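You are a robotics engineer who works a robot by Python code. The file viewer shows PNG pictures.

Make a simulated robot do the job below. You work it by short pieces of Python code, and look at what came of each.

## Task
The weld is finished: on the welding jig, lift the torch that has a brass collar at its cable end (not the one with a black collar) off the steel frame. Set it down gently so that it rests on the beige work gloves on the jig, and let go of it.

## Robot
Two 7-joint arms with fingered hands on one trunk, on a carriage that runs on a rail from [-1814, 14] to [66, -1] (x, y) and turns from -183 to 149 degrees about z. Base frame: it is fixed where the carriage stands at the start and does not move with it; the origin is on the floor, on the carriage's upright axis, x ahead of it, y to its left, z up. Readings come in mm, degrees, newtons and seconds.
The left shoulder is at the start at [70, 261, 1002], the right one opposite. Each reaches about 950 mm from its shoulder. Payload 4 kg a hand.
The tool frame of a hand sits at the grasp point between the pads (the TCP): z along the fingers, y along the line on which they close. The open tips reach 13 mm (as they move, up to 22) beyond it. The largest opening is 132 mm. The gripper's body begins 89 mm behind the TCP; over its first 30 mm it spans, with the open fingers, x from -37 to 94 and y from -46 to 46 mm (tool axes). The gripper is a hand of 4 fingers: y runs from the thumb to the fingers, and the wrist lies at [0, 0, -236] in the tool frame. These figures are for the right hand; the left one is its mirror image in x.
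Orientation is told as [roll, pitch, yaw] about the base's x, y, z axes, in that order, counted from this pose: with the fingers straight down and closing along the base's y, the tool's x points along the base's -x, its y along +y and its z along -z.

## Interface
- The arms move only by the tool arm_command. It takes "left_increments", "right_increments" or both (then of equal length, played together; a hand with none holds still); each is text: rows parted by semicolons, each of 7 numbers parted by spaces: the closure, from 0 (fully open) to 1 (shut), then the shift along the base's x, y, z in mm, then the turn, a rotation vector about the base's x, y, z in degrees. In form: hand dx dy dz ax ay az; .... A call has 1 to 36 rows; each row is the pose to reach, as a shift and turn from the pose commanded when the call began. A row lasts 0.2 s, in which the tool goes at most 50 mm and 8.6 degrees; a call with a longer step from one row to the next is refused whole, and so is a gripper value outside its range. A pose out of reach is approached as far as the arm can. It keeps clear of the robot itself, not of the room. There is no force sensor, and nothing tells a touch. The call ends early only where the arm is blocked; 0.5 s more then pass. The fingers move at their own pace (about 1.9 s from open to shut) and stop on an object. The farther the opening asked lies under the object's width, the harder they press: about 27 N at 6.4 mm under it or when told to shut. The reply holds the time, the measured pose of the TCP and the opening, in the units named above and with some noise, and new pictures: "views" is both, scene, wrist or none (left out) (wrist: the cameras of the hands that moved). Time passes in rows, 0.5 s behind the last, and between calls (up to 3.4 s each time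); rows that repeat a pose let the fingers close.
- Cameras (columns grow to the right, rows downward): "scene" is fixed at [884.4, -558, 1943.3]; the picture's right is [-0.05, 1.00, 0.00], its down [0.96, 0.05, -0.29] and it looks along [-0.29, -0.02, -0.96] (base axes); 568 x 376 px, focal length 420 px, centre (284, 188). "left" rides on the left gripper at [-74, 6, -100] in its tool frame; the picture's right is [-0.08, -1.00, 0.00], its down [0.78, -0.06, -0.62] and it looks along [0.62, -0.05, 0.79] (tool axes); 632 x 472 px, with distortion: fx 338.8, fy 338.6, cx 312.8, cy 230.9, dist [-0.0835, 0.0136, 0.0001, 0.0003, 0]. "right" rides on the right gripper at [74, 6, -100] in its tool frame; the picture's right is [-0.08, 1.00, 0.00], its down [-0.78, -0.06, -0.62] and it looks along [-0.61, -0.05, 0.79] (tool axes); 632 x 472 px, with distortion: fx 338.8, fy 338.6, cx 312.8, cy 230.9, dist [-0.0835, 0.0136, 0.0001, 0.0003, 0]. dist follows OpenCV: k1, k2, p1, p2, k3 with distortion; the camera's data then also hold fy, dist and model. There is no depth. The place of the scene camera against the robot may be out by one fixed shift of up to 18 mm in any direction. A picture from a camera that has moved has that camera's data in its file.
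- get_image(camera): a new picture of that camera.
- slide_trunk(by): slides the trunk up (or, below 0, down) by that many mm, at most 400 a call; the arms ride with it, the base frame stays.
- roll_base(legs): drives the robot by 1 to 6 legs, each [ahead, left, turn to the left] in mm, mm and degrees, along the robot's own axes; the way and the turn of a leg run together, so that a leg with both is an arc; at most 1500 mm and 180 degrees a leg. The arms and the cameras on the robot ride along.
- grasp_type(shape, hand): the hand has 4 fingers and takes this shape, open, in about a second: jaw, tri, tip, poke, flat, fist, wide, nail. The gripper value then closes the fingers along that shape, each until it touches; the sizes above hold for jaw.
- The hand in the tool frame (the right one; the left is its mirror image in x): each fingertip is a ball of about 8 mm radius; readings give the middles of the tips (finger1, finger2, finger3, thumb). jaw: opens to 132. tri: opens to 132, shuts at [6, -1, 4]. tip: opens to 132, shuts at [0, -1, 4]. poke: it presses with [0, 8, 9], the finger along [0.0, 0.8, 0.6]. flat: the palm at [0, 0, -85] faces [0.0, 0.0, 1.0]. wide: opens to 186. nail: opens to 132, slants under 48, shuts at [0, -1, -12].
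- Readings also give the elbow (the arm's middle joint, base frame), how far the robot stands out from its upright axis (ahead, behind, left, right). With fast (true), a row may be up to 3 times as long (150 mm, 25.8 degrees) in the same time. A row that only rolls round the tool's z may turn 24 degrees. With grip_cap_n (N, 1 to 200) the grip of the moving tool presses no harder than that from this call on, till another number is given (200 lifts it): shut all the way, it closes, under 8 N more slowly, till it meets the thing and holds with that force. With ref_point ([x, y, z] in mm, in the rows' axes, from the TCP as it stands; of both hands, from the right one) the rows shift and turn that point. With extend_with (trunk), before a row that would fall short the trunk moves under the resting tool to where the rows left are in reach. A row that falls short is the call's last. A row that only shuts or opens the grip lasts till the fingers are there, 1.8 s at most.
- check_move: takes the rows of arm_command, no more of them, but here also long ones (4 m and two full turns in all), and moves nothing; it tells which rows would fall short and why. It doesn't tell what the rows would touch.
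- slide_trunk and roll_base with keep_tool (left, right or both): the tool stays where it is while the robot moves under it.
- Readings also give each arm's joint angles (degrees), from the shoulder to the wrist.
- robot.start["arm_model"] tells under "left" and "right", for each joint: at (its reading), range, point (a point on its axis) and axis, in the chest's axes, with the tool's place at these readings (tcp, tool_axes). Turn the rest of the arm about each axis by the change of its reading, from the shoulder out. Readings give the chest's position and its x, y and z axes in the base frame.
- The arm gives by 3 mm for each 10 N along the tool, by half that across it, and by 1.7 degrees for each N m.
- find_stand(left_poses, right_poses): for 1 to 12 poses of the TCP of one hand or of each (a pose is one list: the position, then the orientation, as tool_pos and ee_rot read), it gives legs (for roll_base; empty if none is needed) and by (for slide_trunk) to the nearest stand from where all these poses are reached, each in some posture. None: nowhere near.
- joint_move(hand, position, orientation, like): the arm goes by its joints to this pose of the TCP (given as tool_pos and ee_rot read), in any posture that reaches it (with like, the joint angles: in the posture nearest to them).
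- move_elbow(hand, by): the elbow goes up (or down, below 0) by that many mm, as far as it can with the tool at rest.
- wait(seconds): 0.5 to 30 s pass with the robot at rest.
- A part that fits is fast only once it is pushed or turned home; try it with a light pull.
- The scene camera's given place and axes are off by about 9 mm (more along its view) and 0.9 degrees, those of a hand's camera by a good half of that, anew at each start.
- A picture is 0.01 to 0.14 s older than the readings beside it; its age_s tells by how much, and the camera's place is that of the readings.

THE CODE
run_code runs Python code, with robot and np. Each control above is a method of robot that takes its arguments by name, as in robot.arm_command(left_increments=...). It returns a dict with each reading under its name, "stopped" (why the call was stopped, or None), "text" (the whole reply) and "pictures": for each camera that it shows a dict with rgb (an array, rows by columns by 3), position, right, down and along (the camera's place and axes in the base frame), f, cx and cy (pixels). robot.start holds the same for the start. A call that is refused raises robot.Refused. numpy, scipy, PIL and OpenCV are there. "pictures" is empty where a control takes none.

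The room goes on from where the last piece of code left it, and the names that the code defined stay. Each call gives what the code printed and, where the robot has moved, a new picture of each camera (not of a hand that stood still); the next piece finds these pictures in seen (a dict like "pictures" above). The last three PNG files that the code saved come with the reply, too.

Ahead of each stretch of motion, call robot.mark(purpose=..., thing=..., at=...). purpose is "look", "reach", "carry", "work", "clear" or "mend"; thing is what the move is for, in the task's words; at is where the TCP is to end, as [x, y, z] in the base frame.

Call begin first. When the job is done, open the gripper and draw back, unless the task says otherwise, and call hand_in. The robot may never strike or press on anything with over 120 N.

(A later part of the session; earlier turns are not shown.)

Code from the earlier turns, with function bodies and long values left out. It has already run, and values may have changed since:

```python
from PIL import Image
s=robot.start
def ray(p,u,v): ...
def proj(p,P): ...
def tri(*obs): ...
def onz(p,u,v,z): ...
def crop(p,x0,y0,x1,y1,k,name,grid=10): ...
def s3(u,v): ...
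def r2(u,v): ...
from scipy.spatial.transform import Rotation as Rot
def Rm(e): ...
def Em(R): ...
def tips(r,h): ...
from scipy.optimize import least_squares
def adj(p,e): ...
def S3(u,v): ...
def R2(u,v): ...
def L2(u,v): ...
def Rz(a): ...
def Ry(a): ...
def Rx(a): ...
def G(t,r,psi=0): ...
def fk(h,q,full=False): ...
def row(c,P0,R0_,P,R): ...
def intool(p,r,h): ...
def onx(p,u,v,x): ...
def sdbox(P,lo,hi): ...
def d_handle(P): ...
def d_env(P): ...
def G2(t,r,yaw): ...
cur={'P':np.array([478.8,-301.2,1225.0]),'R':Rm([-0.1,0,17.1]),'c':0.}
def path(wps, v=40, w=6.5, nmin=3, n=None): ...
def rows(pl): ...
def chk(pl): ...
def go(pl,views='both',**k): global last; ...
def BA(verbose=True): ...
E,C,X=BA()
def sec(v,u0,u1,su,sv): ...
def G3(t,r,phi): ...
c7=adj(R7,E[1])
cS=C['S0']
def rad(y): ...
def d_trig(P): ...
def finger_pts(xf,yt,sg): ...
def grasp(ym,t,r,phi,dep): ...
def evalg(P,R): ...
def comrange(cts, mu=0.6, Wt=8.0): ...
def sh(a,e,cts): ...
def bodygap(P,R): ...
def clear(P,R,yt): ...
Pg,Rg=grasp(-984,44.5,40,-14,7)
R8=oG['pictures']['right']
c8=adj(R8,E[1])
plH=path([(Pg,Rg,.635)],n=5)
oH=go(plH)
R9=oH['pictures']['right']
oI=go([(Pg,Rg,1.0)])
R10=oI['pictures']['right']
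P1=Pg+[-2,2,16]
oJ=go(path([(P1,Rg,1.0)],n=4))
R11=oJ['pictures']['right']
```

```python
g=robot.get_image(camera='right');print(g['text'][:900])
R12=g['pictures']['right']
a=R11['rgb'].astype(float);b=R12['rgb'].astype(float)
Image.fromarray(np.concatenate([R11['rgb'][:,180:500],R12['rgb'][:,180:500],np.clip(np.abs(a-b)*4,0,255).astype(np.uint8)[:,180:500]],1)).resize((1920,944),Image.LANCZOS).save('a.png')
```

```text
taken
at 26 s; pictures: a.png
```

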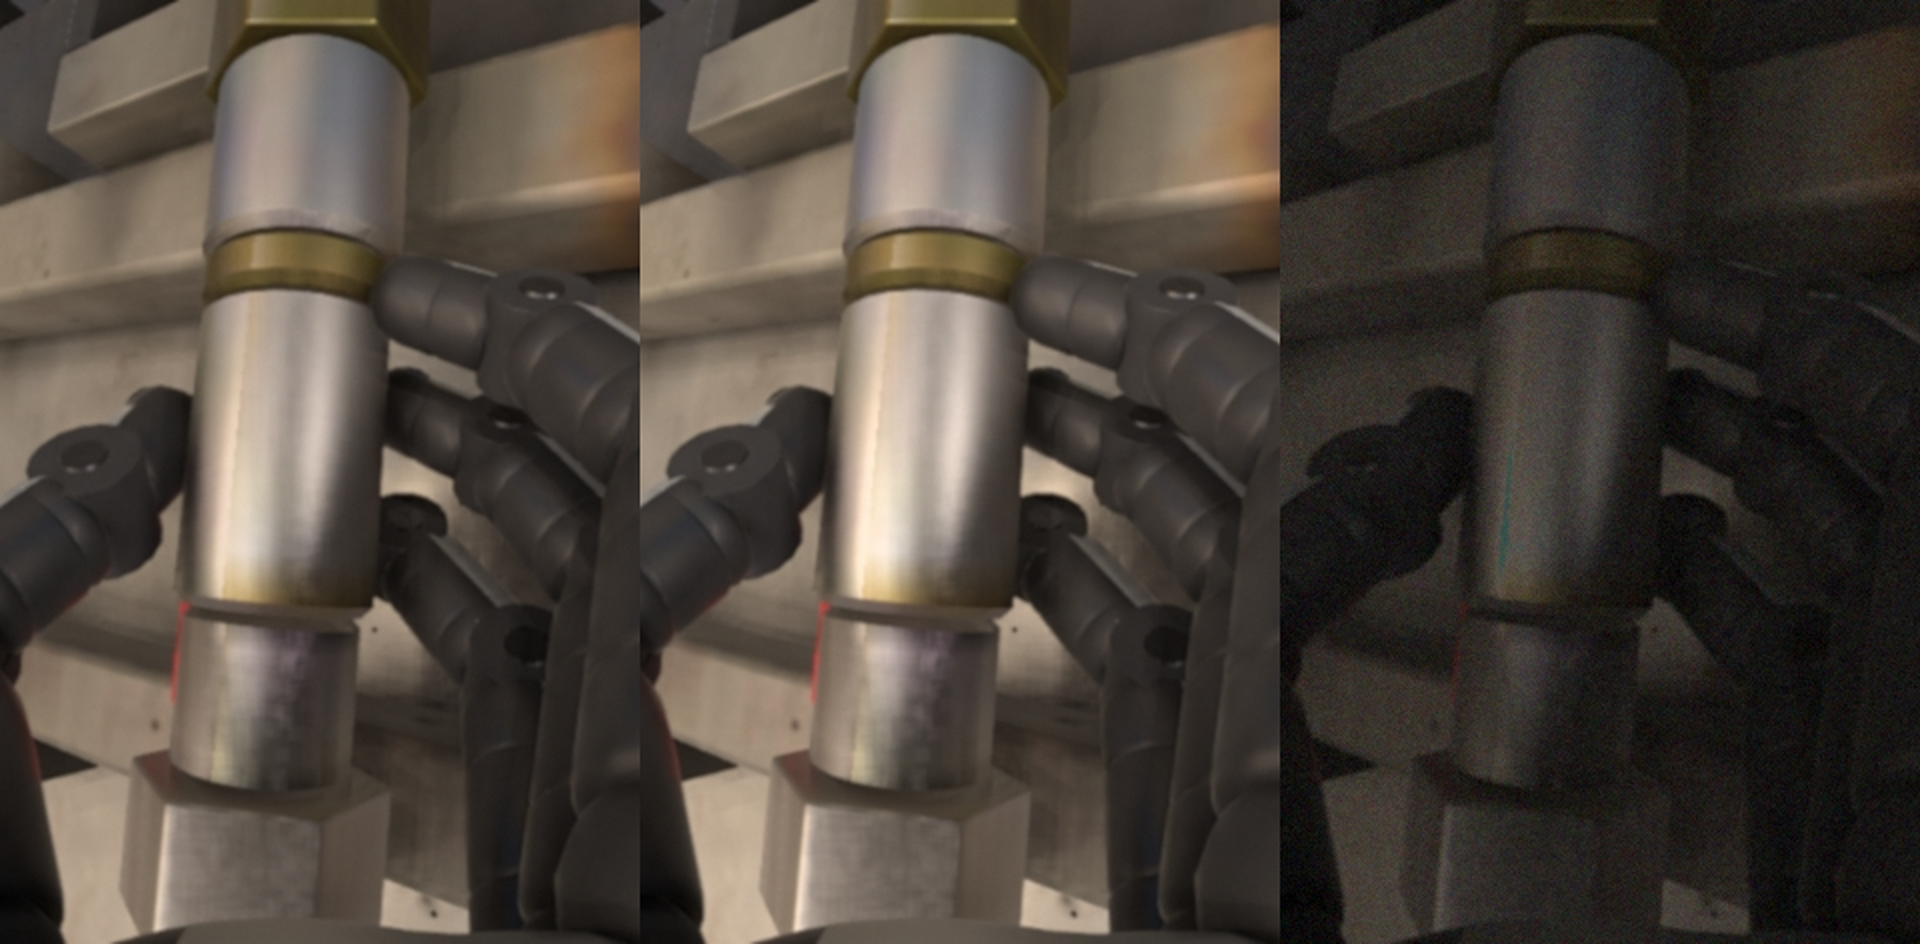

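```python
# torch frame: origin on the axis at the front of the hex block, +Y to the neck, +X to the nozzle's side
def hexp(r,a,y): return [r*np.cos(np.radians(a)),y,r*np.sin(np.radians(a))]
T0=(np.array([699.6,-898.3,937.3]),Ry(31))
c10=adj(R10,E[1])
for n,o in [('colA',[(c8,309,55.5),(c10,300,1.5)]),('colB',[(c8,360,59.5),(c10,367.5,2)]),('blkA',[(c8,270,354.5),(c10,245,405.5),(c7,280.5,329.5)]),('blkB',[(c8,328,360),(c10,322,415),(c7,334,327.5)]),('blkC',[(c8,354,357),(c10,358,398),(c7,358,316)])]:
    P,e=tri(*o);q=T0[1].T@(P-T0[0]);print(n,P,e,q.round(1),round(np.hypot(q[0],q[2]),1),round(np.degrees(np.arctan2(q[2],q[0]))))
crop(R12,220,0,420,160,7,'a.png');crop(R12,220,290,420,472,7,'b.png')
S12=np.mean([robot.get_image(camera='scene')['pictures']['scene']['rgb'].astype(float) for i in range(4)],0).astype(np.uint8)
crop(S12,30,195,250,275,8,'c.png')
```

```text
colA [  705.7 -1060.9   951.7] [0.6, 0.6] [  -2.2 -162.6   15.5] 15.6 98
colB [  679.6 -1054.    947.2] [0.7, 0.7] [ -22.2 -155.7   -1.8] 22.3 -175
blkA [ 699.1 -921.5  961.1] [1.1, 0.8, 0.3] [-12.7 -23.2  20.1] 23.8 122
blkB [ 679.  -922.   950.2] [0.8, 0.2, 0.7] [-24.3 -23.7   0.4] 24.3 179
blkC [ 679.4 -920.6  926.1] [0.6, 0.1, 0.6] [-11.5 -22.3 -20. ] 23.1 -120
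at 26 s; pictures: a.png, b.png, c.png
```

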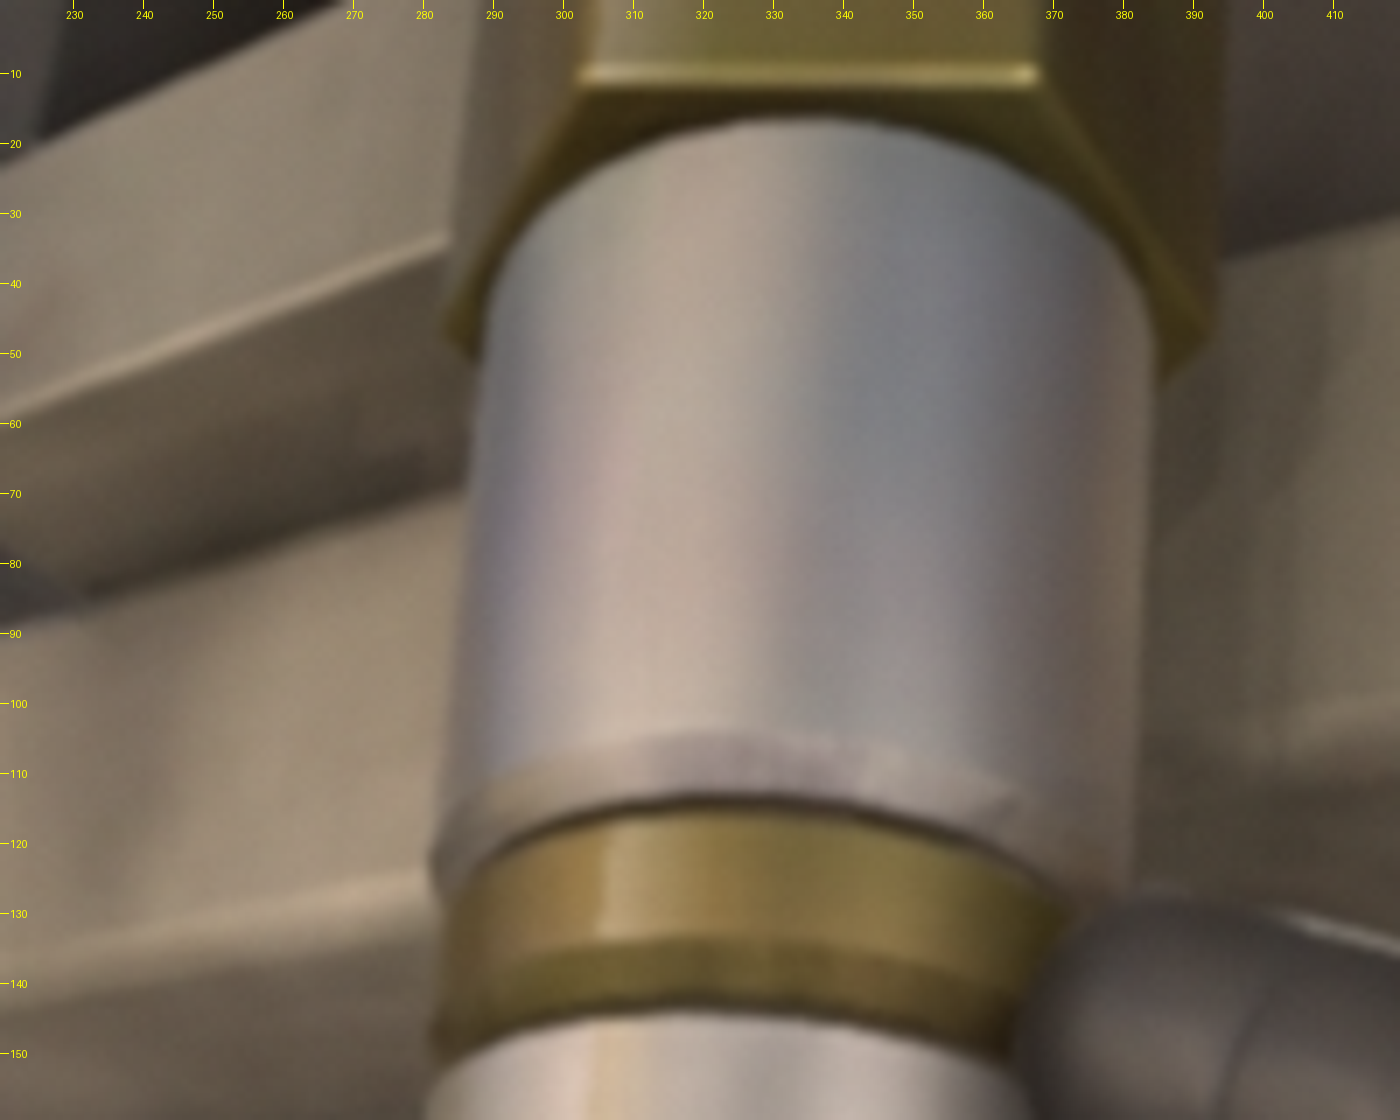

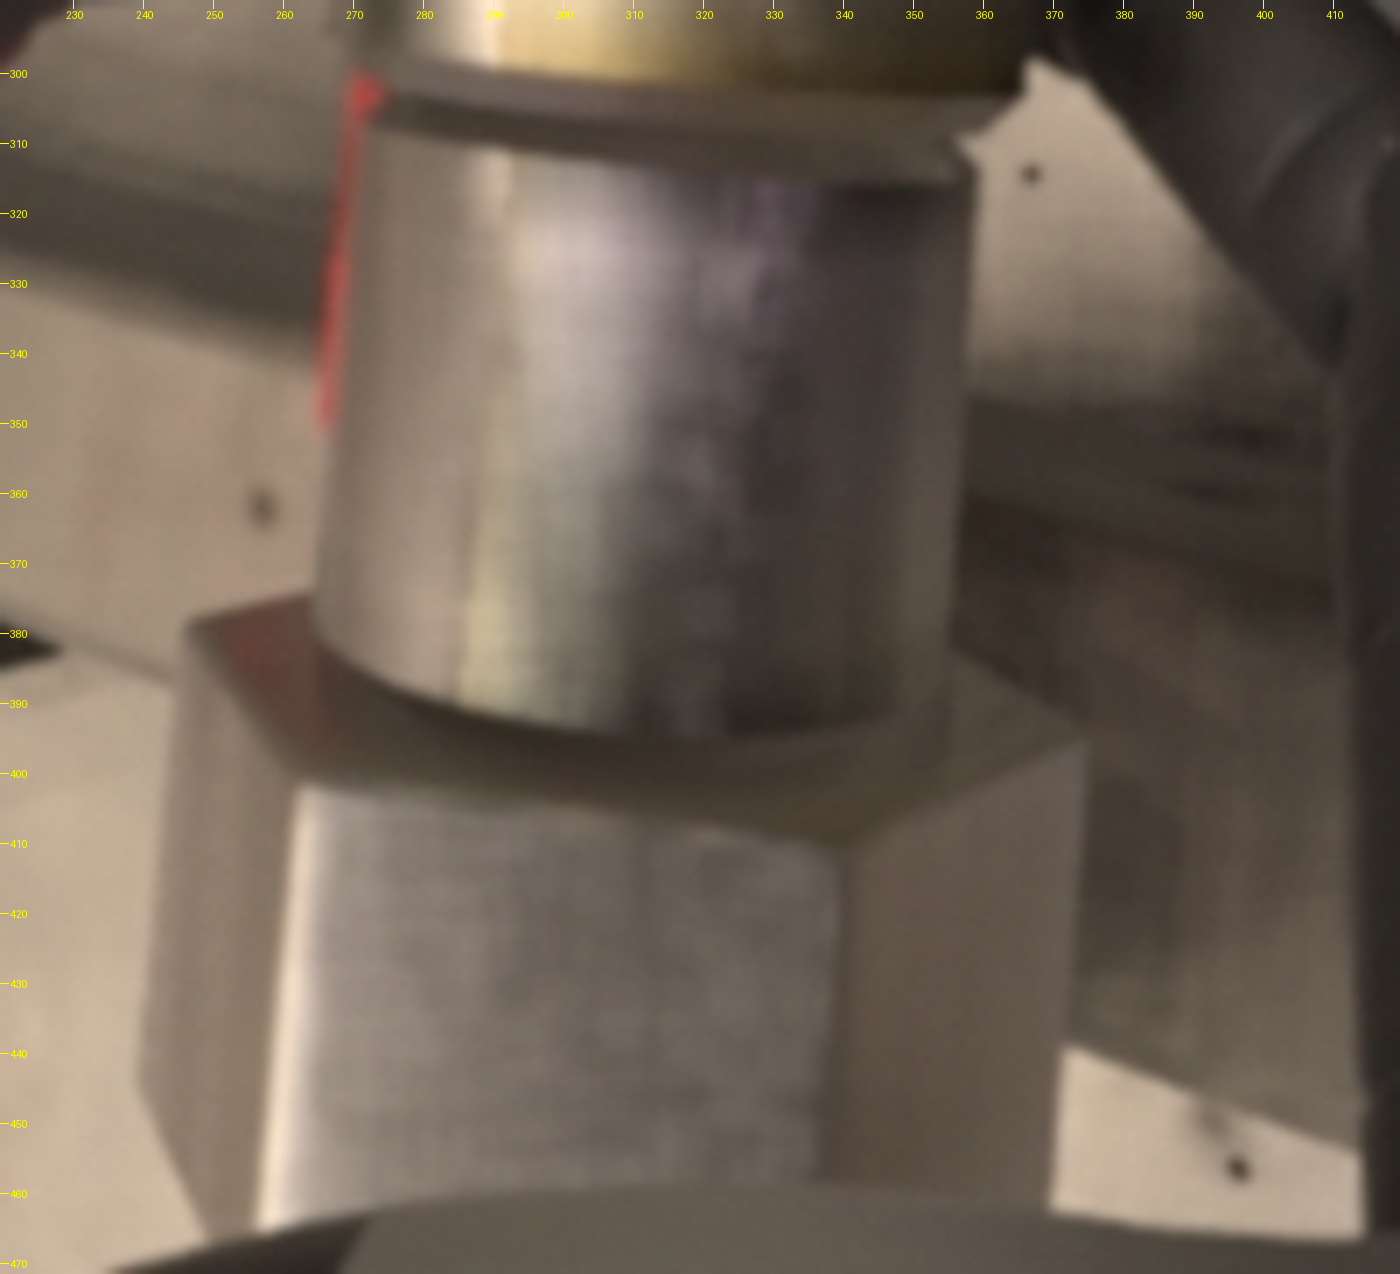

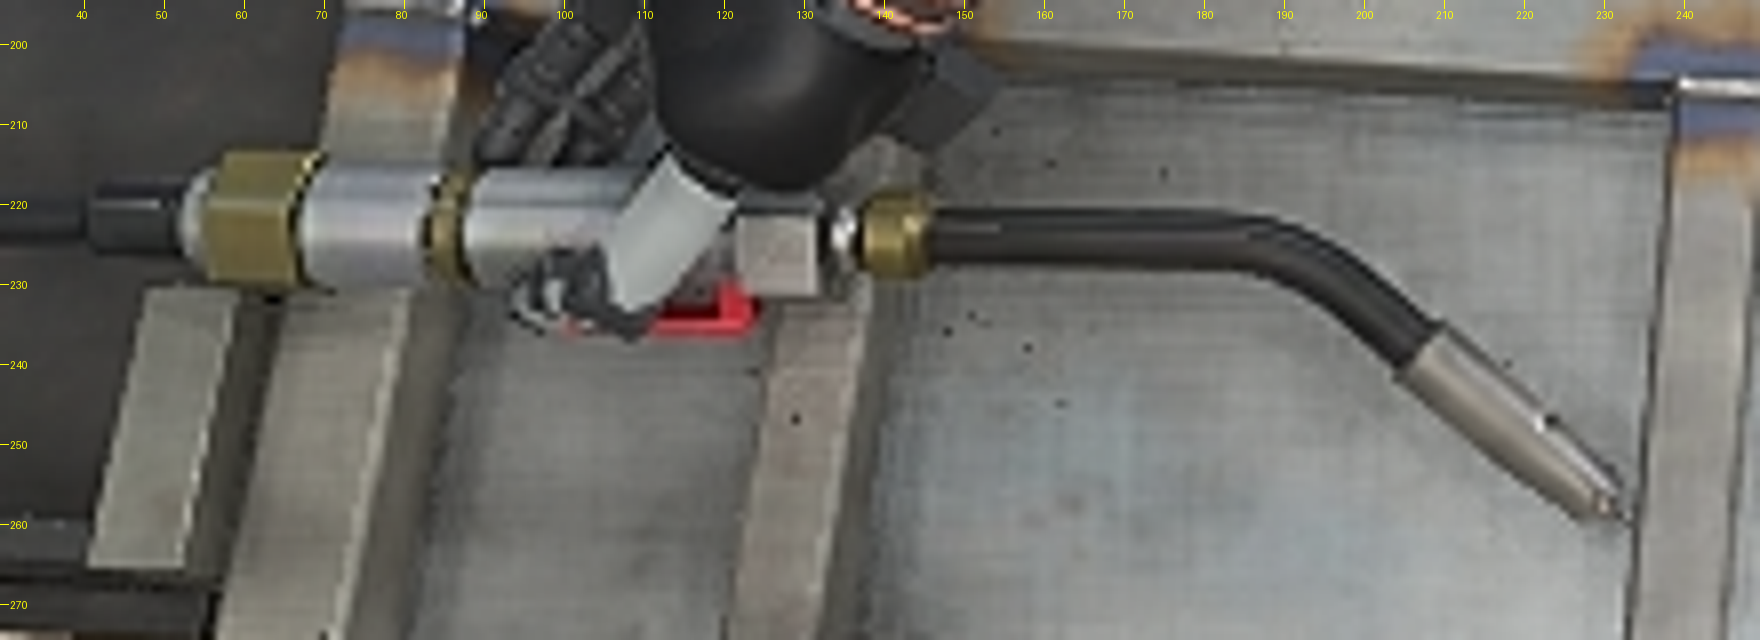

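```python
KP={'blkD':hexp(23.3,60,-23),'blkA':hexp(23.3,120,-23),'blkB':hexp(23.3,180,-23),'blkC':hexp(23.3,240,-23),
'colD':hexp(23.3,60,-156),'colA':hexp(23.3,120,-156),'colB':hexp(23.3,180,-156),'colC':hexp(23.3,240,-156),
'nut':[0,18,0],'nozb':[34,175,0],'tip':[85.5,228,0],'col':[0,-171,0],'relief':[0,-222,0],'trig':[28,-83,0],'bend':[0,125,0]}
def fit(obs,T=T0,verbose=True):
    def f(x):
        R=Rot.from_rotvec(x[3:],degrees=True).as_matrix()@T[1];p=T[0]+x[:3]
        return np.concatenate([(proj(c,p+R@np.array(KP[k],float))[0]-[u,v])/w for k,c,u,v,w in obs])
    o=least_squares(f,np.zeros(6),loss='soft_l1');x=o.x
    R=Rot.from_rotvec(x[3:],degrees=True).as_matrix()@T[1];p=T[0]+x[:3]
    if verbose: print('res',o.fun.round(1));show((p,R))
    return p,R
def show(T):
    p,R=T;y=R[:,1];hd=np.degrees(np.arctan2(y[1],y[0]));pit=np.degrees(np.arcsin(y[2]));roll=np.degrees(np.arctan2(-R[2,0],R[2,2]))
    print('heading %.1f pitch %.1f roll %.1f'%(hd,pit,roll),{k:(p+R@np.array(KP[k],float)).round(0).tolist() for k in ['relief','col','nut','bend','tip']},'block',(p+R@[0,-11.5,0]).round(1))
Tb=fit([('blkA',c10,245,405.5,2),('blkB',c10,322,415,2),('blkC',c10,358,398,2),('blkD',c10,232,376,2),('colA',c10,300,1.5,2),('colB',c10,367.5,2,2),('colD',c10,279,36,2),('colC',c10,394,45,2),('nut',cS,142.2,227.7,.7),('tip',cS,228.5,264,.7),('nozb',cS,206.7,243.8,.7),('col',cS,62.7,222,.7),('relief',cS,42,221.5,.7)])
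c12=adj(R11,E[1])
Ta=fit([('blkA',c12,263,402,2),('blkB',c12,338.5,410.5,2),('blkC',c12,374.5,395,2),('blkD',c12,246,379,2),('colA',c12,303,10,2),('colB',c12,367,10,2),('colD',c12,283,46,2),('colC',c12,392.5,47,2),('nut',cS,141.7,224,.7),('tip',cS,229.7,257.3,.7),('nozb',cS,206.7,238,.7),('col',cS,61.5,221.7,.7),('relief',cS,40.5,221.7,.7)])
```

```text
res [-0.2 -1.4  0.4  0.4  1.3 -0.3 -1.1  0.3 -0.  -0.7 -0.1 -0.  -0.2  0.9
  0.1 -1.1  0.8 -0.5 -0.4  0.6  0.5  0.2  3.8  1.4  3.5  0.4]
heading 89.7 pitch 0.5 roll 32.0 {'relief': [698.0, -1120.0, 934.0], 'col': [699.0, -1069.0, 935.0], 'nut': [700.0, -880.0, 936.0], 'bend': [700.0, -773.0, 937.0], 'tip': [773.0, -670.0, 893.0]} block [ 699.5 -909.4  935.9]
res [-0.5 -0.3  0.8  0.6  0.7 -0.3 -0.3 -0.4 -0.4 -0.3  0.  -0.7 -0.6  0.4
  0.8  0.  -0.1 -0.1 -0.7  0.5  0.6  0.1  2.5  1.3  2.2  0.8]
heading 92.0 pitch 0.6 roll 33.2 {'relief': [701.0, -1121.0, 942.0], 'col': [700.0, -1070.0, 943.0], 'nut': [693.0, -881.0, 945.0], 'bend': [690.0, -774.0, 946.0], 'tip': [757.0, -668.0, 900.0]} block [ 694.2 -910.4  944.5]
at 26 s; pictures: none, as the robot has not moved
```

```python
P0c=cur['P'].copy()
pl=path([(P0c+[-2,2,36],Rg,1.),(P0c+[0,40,54],Rz(-1)@Rg,1.),(P0c+[15,170,56],Rz(-12)@Rg,1.)],v=20,w=3)
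for P,R,c in pl: print(P.round(),end=' ')
chk(pl)
oK=go(pl)
crop(oK['pictures']['scene'],0,100,400,330,4,'b.png',20)
print(tips(oK,'right').round(1))
```

```text
[ 698. -979.  958.] [ 697. -978.  974.] [ 697. -976.  988.] [ 698. -961.  998.] [ 699. -940. 1003.] [ 700. -923. 1004.] [ 702. -905. 1004.] [ 704. -887. 1005.] [ 706. -869. 1005.] [ 708. -851. 1005.] [ 711. -832. 1005.] [ 713. -817. 1005.] [ 714. -809. 1005.] 13 every row is in reach
right fingertips at the last pose, as now bent (base frame): [[684.0, -827.0, 1004.0], [695.0, -813.0, 989.0], [719.0, -798.0, 983.0], [733.0, -811.0, 1014.0]]
stopped None
time_s 29.5
right_tool_pos [717.1, -813.9, 1002.0]
right_ee_rot [-42.1, 42.6, 57.7]
right_gripper_width 23.3
right_fingertips [[22.9, 23.3, 4.1], [0.5, 25.9, 6.2], [-23.2, 4.8, 5.2], [0.4, -19.4, 1.9]]
right_joint angles [53.6, 96.4, -46.1, 69.4, -139.8, 70.8, 11.8]
right_elbow [313.4, -588.3, 1131.7]
chest position [64.2, -1.5, 1100.8]
cmd [ 714.  -809.  1005.3] [-42.1  42.6  58. ]
[[ 689.1 -831.1 1003.8]
 [ 696.2 -818.7  986.2]
 [ 723.6 -803.5  981.1]
 [ 734.4 -815.9 1010.8]]
at 30 s; pictures: scene, right, b.png
```

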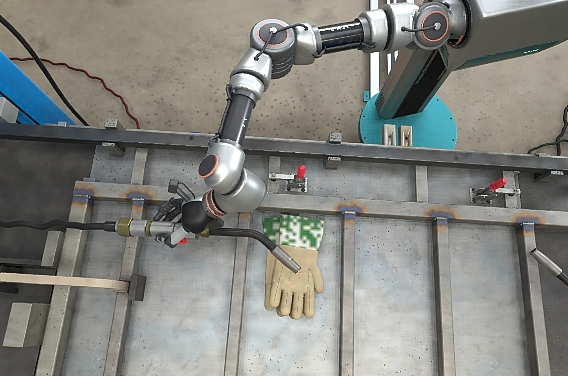

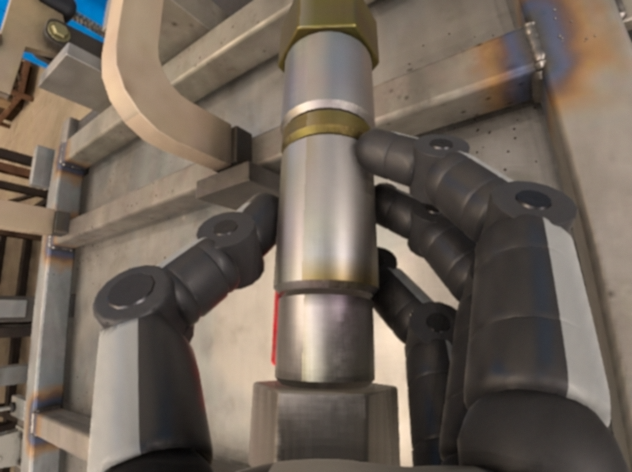

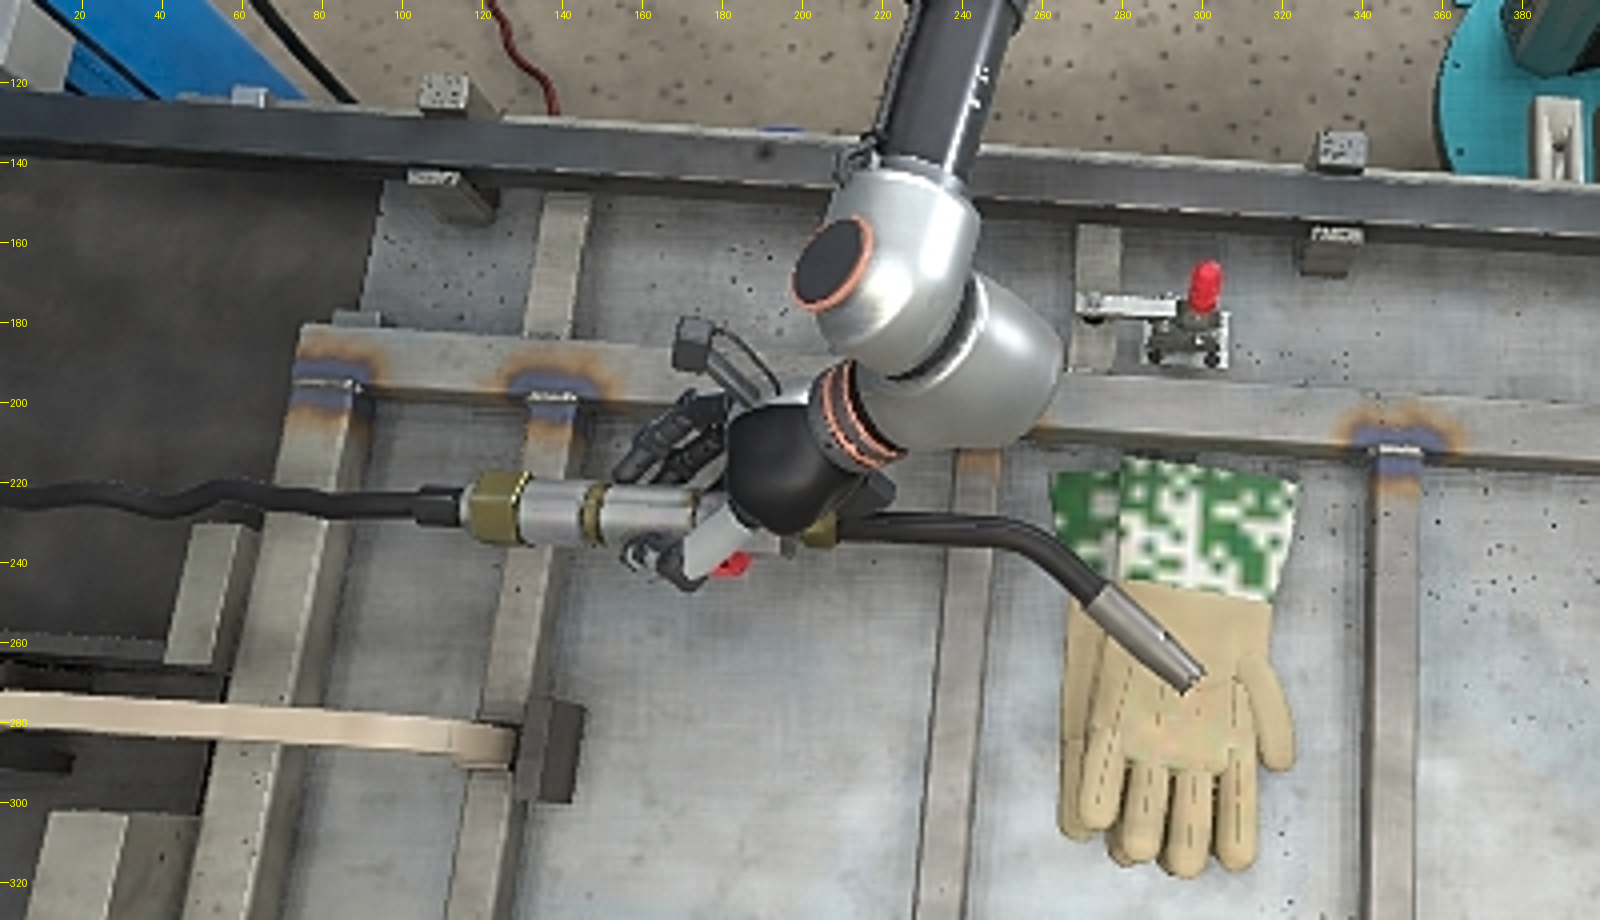

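```python
R13=robot.get_image(camera='right')['pictures']['right']
def avg(cam,n=4): return np.mean([robot.get_image(camera=cam)['pictures'][cam]['rgb'].astype(float) for i in range(n)],0).astype(np.uint8)
A=avg('right');S13=avg('scene')
im=np.concatenate([A[0:100,230:420],A[360:472,230:420]],0)
crop(A,230,0,420,110,7,'a.png');crop(A,230,350,420,472,7,'b.png')
crop(S13,0,190,320,290,6,'c.png')
print(R13['position'],oK['pictures']['right']['position'])
```

```text
[ 651.8 -779.8 1100.8] [ 652.  -779.7 1100.7]
at 30 s; pictures: a.png, b.png, c.png
```

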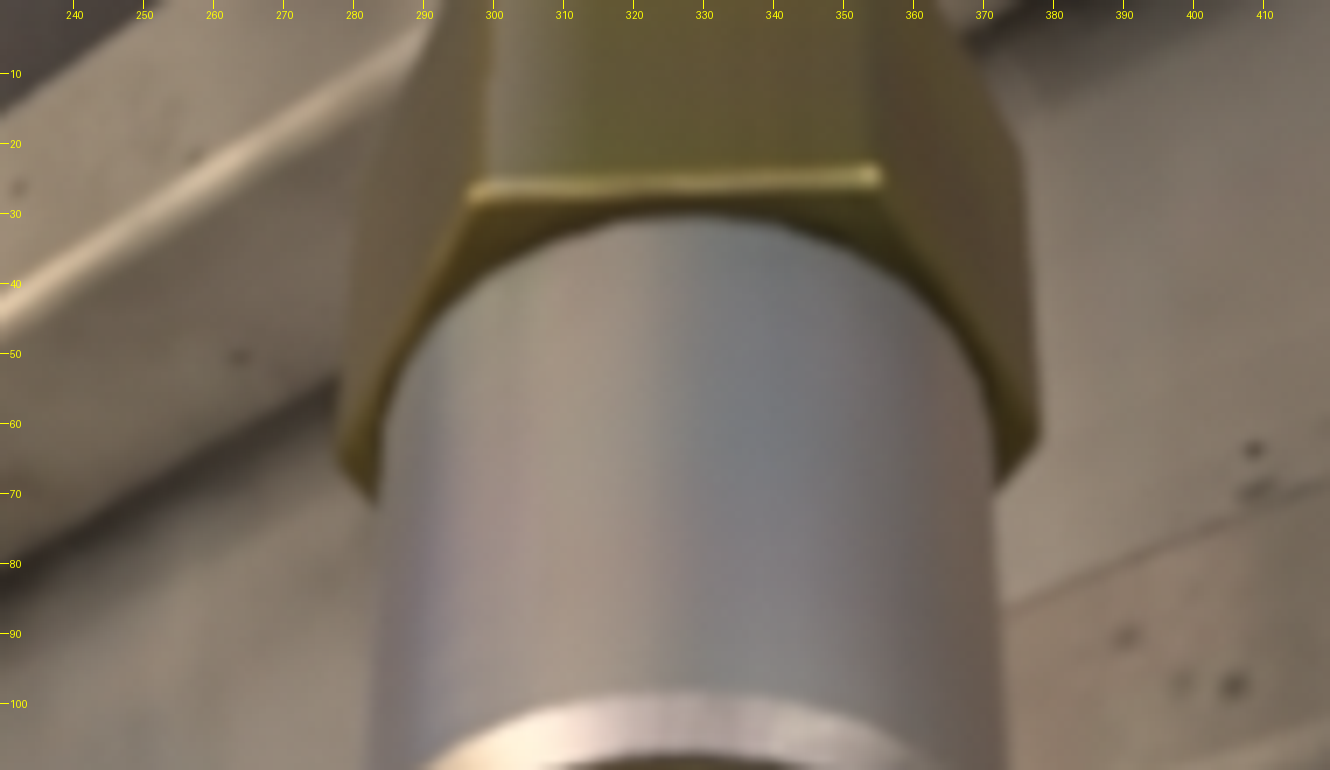

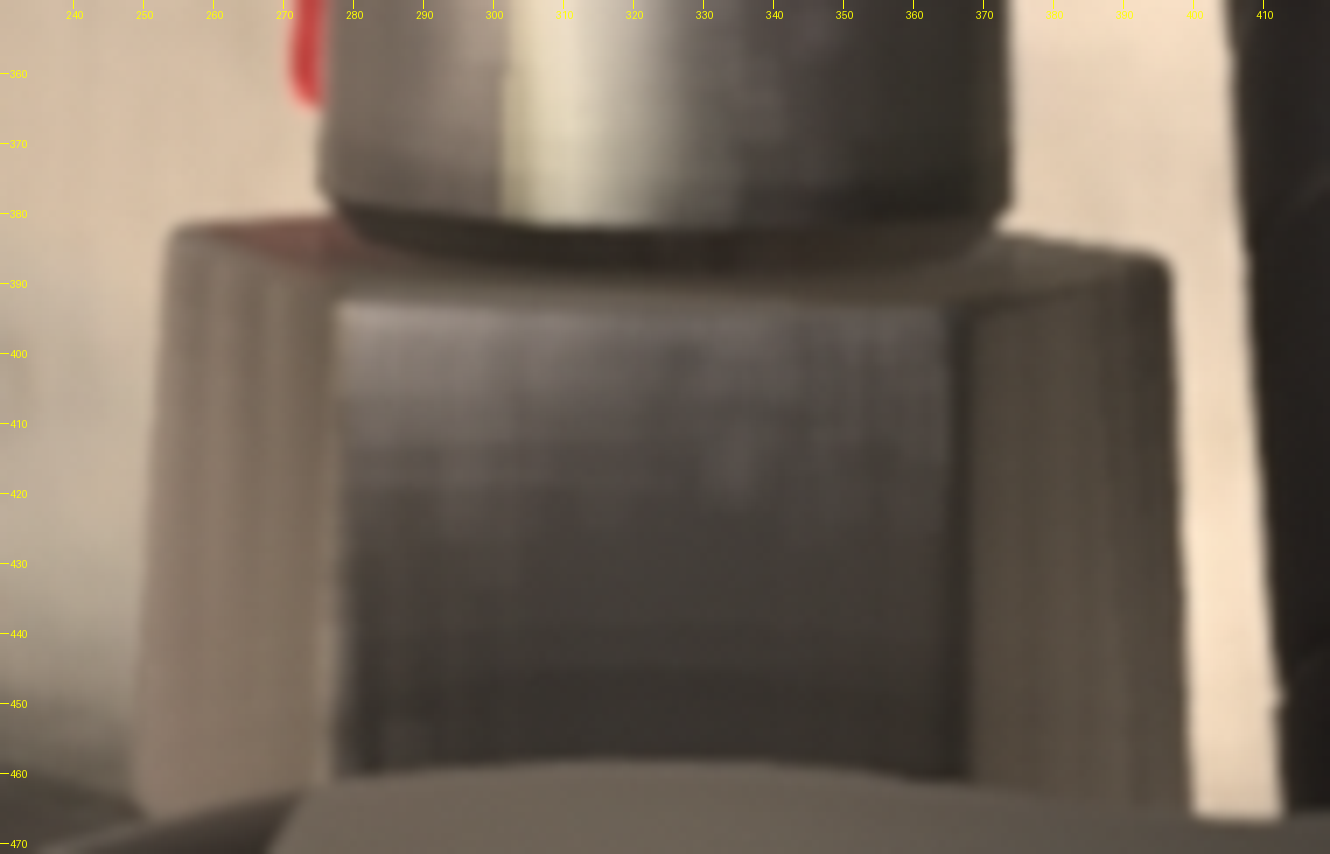

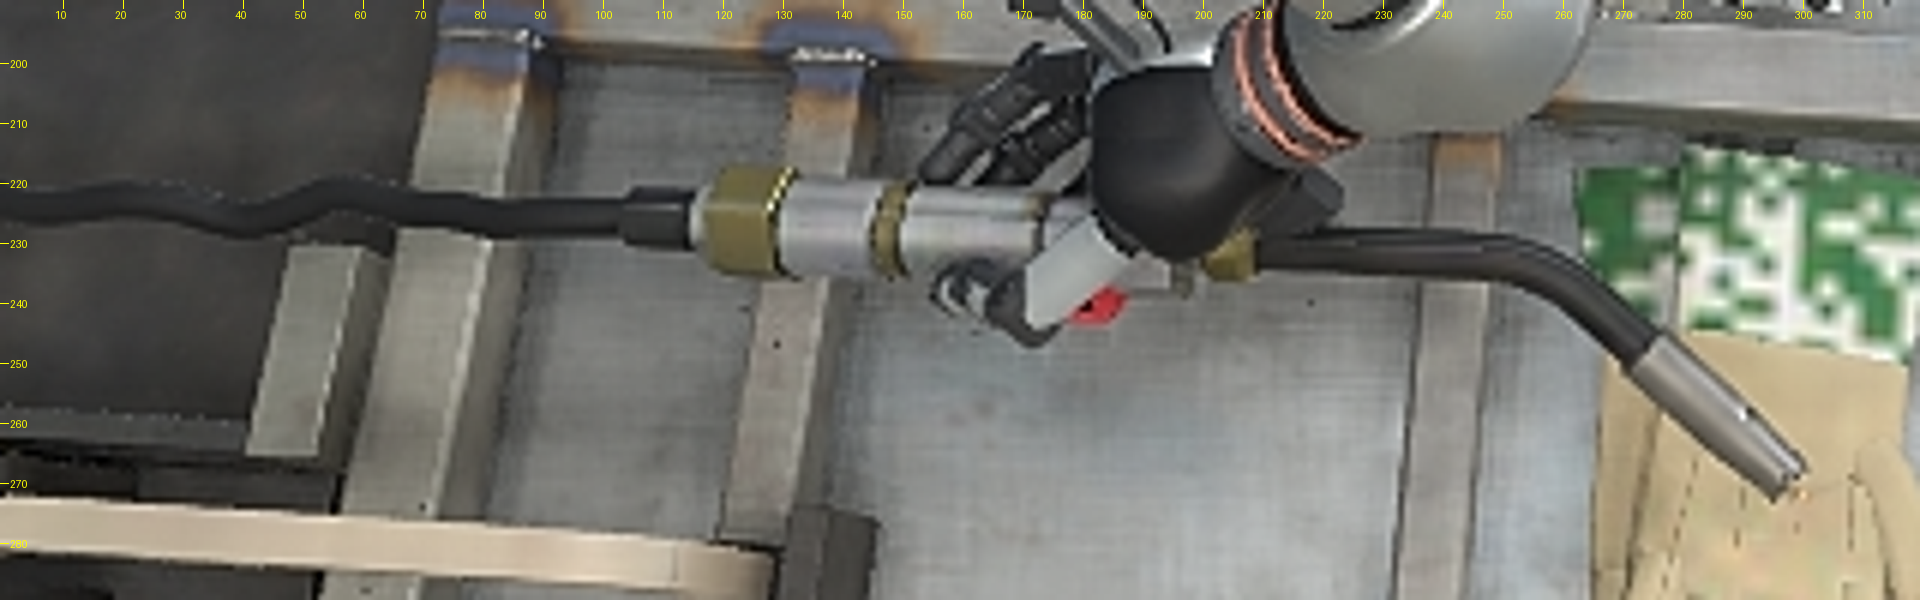

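```python
c13=adj(R13,E[1])
def inhand(T,o):
    R=Rm(o['right_ee_rot']);P=np.array(o['right_tool_pos']);return R.T@(T[0]-P),R.T@T[1]
def outhand(H,P,R): return P+R@H[0],R@H[1]
Ha=inhand(Ta,oJ)
Tp=outhand(Ha,np.array(oK['right_tool_pos']),Rm(oK['right_ee_rot']));show(Tp)
Tc=fit([('blkA',c13,277.5,392.5,2),('blkB',c13,366.5,393.5,2),('blkC',c13,396.5,386.5,2),('blkD',c13,253.5,382.5,2),('colA',c13,297,27,2),('colB',c13,354.5,24.5,2),('colD',c13,277.5,65,2),('colC',c13,378,62,2),('nut',cS,204.3,231.5,1),('tip',cS,297.5,270.3,.7),('nozb',cS,274,248.5,.7),('col',cS,123.5,226.5,.7),('relief',cS,104,225.3,1.5)],Tp)
Hc=inhand(Tc,oK)
for H,o in ((Ha,oJ),(Hc,oK)):
    print('axis in tool',H[1][:,1].round(2),H[0].round(1))
    for tp in o['right_fingertips']:
        q=H[1].T@(np.array(tp)-H[0]);print('  s',q[1].round(),'r',np.hypot(q[0],q[2]).round(1),'ang',np.degrees(np.arctan2(q[2],q[0])).round())
for z in (925,950,975):
    print(z,[onz(cS,u,v,z).tolist() for u,v in [(80,226),(57,222.5),(40,225.5),(20,222.5),(0,224)]])
```

```text
heading 80.0 pitch 0.5 roll 33.2 {'relief': [688.0, -951.0, 1001.0], 'col': [697.0, -900.0, 1001.0], 'nut': [730.0, -714.0, 1003.0], 'bend': [748.0, -609.0, 1004.0], 'tip': [837.0, -519.0, 958.0]} block [ 724.5 -743.3 1002.6]
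res [ 0.4 -0.5 -0.5  0.3  0.2 -0.2 -0.1 -0.1 -0.2 -0.3  0.1 -0.2 -0.7  0.3
  0.3  0.1  0.9 -1.1 -0.3  0.8 -0.1 -0.6  3.6  0.2  0.8  0.2]
heading 88.9 pitch 7.2 roll 30.4 {'relief': [708.0, -953.0, 979.0], 'col': [709.0, -902.0, 986.0], 'nut': [713.0, -715.0, 1009.0], 'bend': [715.0, -609.0, 1023.0], 'tip': [790.0, -502.0, 993.0]} block [ 712.1 -744.1 1005.6]
axis in tool [-0.68 -0.14 -0.72] [-54.2  -7.5 -61.7]
  s -105.0 r 22.4 ang -147.0
  s -90.0 r 21.0 ang -99.0
  s -71.0 r 23.2 ang -39.0
  s -81.0 r 25.0 ang 52.0
axis in tool [-0.54 -0.07 -0.84] [-45.2   2.7 -67.7]
  s -98.0 r 23.3 ang -173.0
  s -88.0 r 17.6 ang -115.0
  s -73.0 r 21.1 ang -23.0
  s -82.0 r 27.5 ang 61.0
925 [[702.5, -1036.7, 925.0], [696.8, -1094.2, 925.0], [706.5, -1133.8, 925.0], [701.7, -1183.8, 925.0], [708.0, -1231.2, 925.0]]
950 [[707.0, -1024.8, 950.0], [701.5, -1080.9, 950.0], [710.8, -1119.5, 950.0], [706.2, -1168.3, 950.0], [712.3, -1214.5, 950.0]]
975 [[711.5, -1012.9, 975.0], [706.1, -1067.6, 975.0], [715.2, -1105.2, 975.0], [710.7, -1152.8, 975.0], [716.6, -1197.8, 975.0]]
at 30 s; pictures: none, as the robot has not moved
```

```python
Rk=cur['R'].copy();Pk=cur['P'].copy()
pl=path([(Pk+[0,140,-5],Rk,1.)],v=20)
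chk(pl)
oL=go(pl)
crop(oL['pictures']['scene'],0,100,400,330,4,'b.png',20)
print('dev',(np.array(oL['right_tool_pos'])-cur['P']).round(1))
```

```text
10 every row is in reach
right fingertips at the last pose, as now bent (base frame): [[688.0, -686.0, 1002.0], [695.0, -673.0, 984.0], [721.0, -658.0, 979.0], [732.0, -671.0, 1008.0]]
stopped None
time_s 32.4
right_tool_pos [716.2, -671.7, 995.6]
right_ee_rot [-42.3, 42.7, 57.6]
right_gripper_width 22.7
right_fingertips [[22.9, 23.3, 4.1], [0.5, 25.9, 6.2], [-23.2, 4.8, 5.2], [0.4, -19.4, 1.9]]
right_joint angles [52.1, 94.1, -42.7, 92.2, -144.0, 91.3, 25.8]
right_elbow [323.3, -581.3, 1123.5]
chest position [63.8, -1.2, 1100.8]
cmd [ 714.  -669.  1000.3] [-42.1  42.6  58. ]
dev [ 2.2 -2.7 -4.7]
at 32 s; pictures: scene, right, b.png
```

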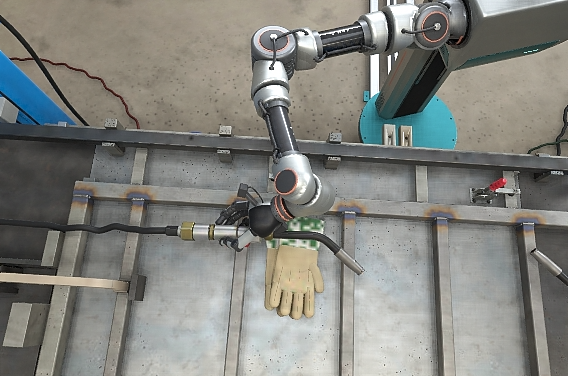

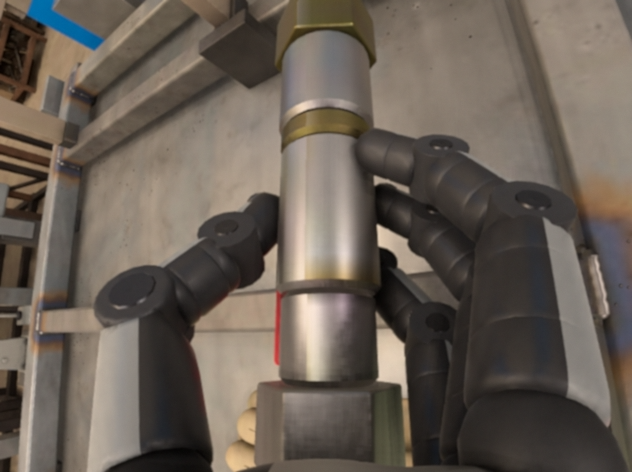

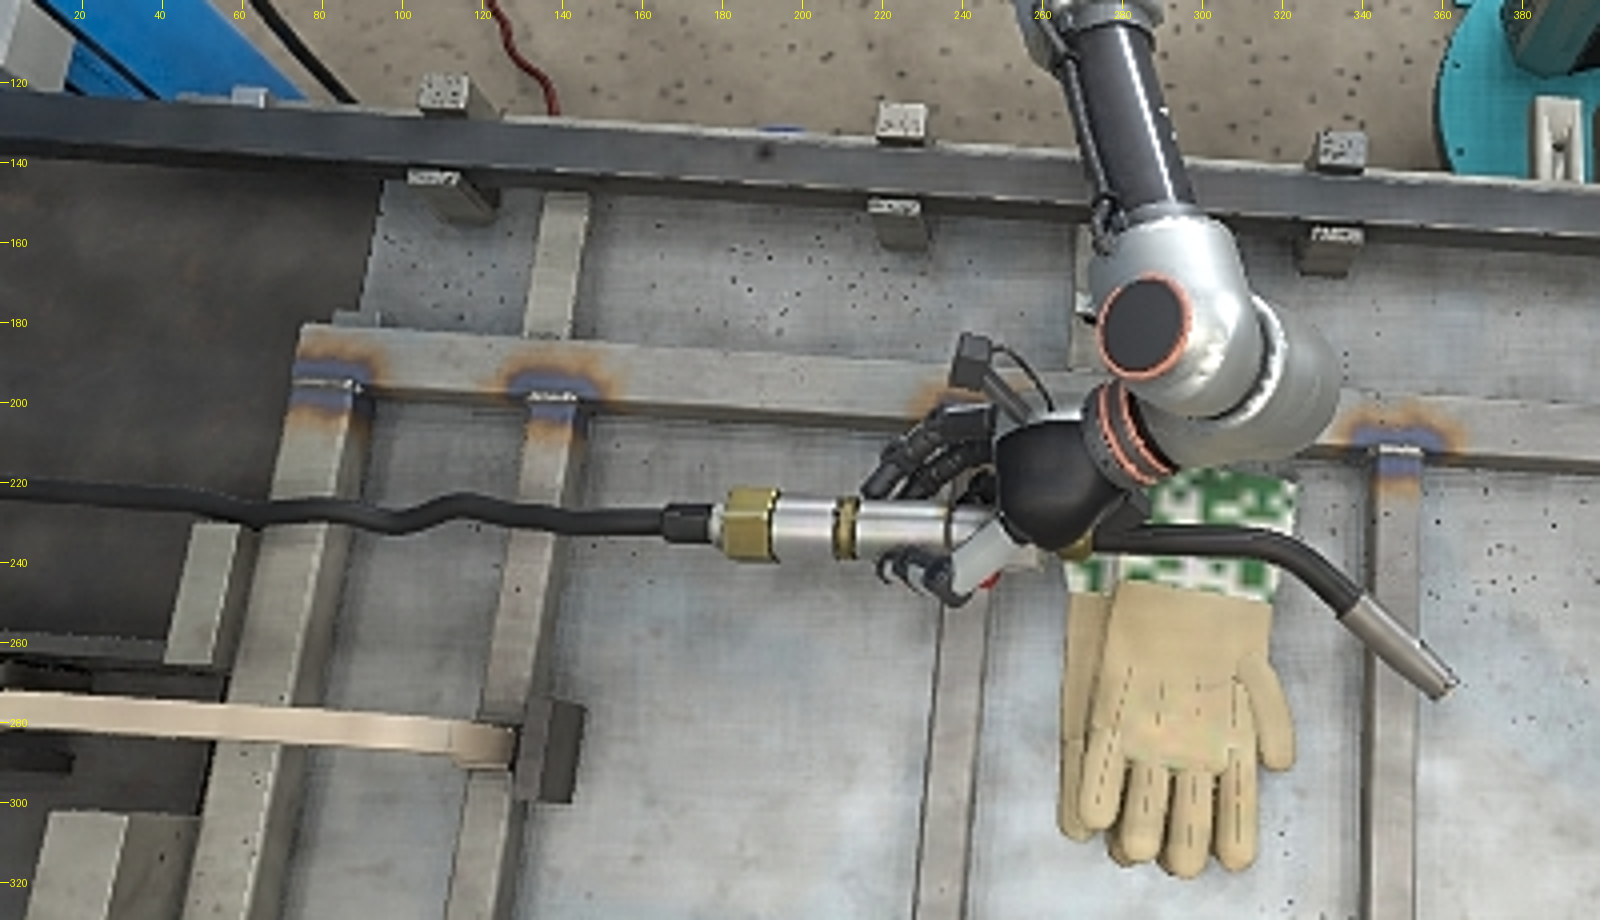

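```python
cl=intool(cS,s,'left');cr=intool(cS,s,'right')
def ony(p,u,v,y):
    o,d=ray(p,u,v);return (o+d*(y-o[1])/d[1]).round(1)
for u,v,y in [(531.5,107.5,-6),(538,107.5,6),(522.5,115.5,-6)]: print('L',ony(cl,u,v,y))
def mir(c):
    q=dict(c)
    for k in ['position','right','down','along']: q[k]=np.array(c[k])*[-1,1,1]
    return q
print(tri((mir(cl),531.5,107.5),(cr,359.7,37)),tri((mir(cl),538,107.5),(cr,366.3,37)),tri((mir(cl),522.5,115.5),(cr,356.5,46.3)))
A=avg('right');S14=avg('scene');R14=robot.get_image(camera='right')['pictures']['right']
crop(A,230,0,420,110,7,'a.png');crop(A,230,350,420,472,7,'b.png')
crop(S14,150,190,380,290,8,'c.png')
for o,Rc in ((oI,Rg),(oJ,Rg),(oK,Rk),(oL,Rk)): print(Rot.from_matrix(Rm(o['right_ee_rot'])@Rc.T).as_rotvec(degrees=True).round(2))
```

```text
L [  49.2   -6.  -138.4]
L [  50.     6.  -138.5]
L [  47.8   -6.  -109.2]
(array([ -54. ,   -2.6, -130.3]), [1.8, 1.8]) (array([ -54.2,    9.6, -131.2]), [1.2, 1.2]) (array([-53.2,  -2.6, -99.8]), [2.3, 2.3])
[ 0.14 -0.12 -0.14]
[ 0.09  0.05 -0.38]
[-0.02  0.02 -0.31]
[-0.19 -0.05 -0.27]
at 33 s; pictures: a.png, b.png, c.png
```

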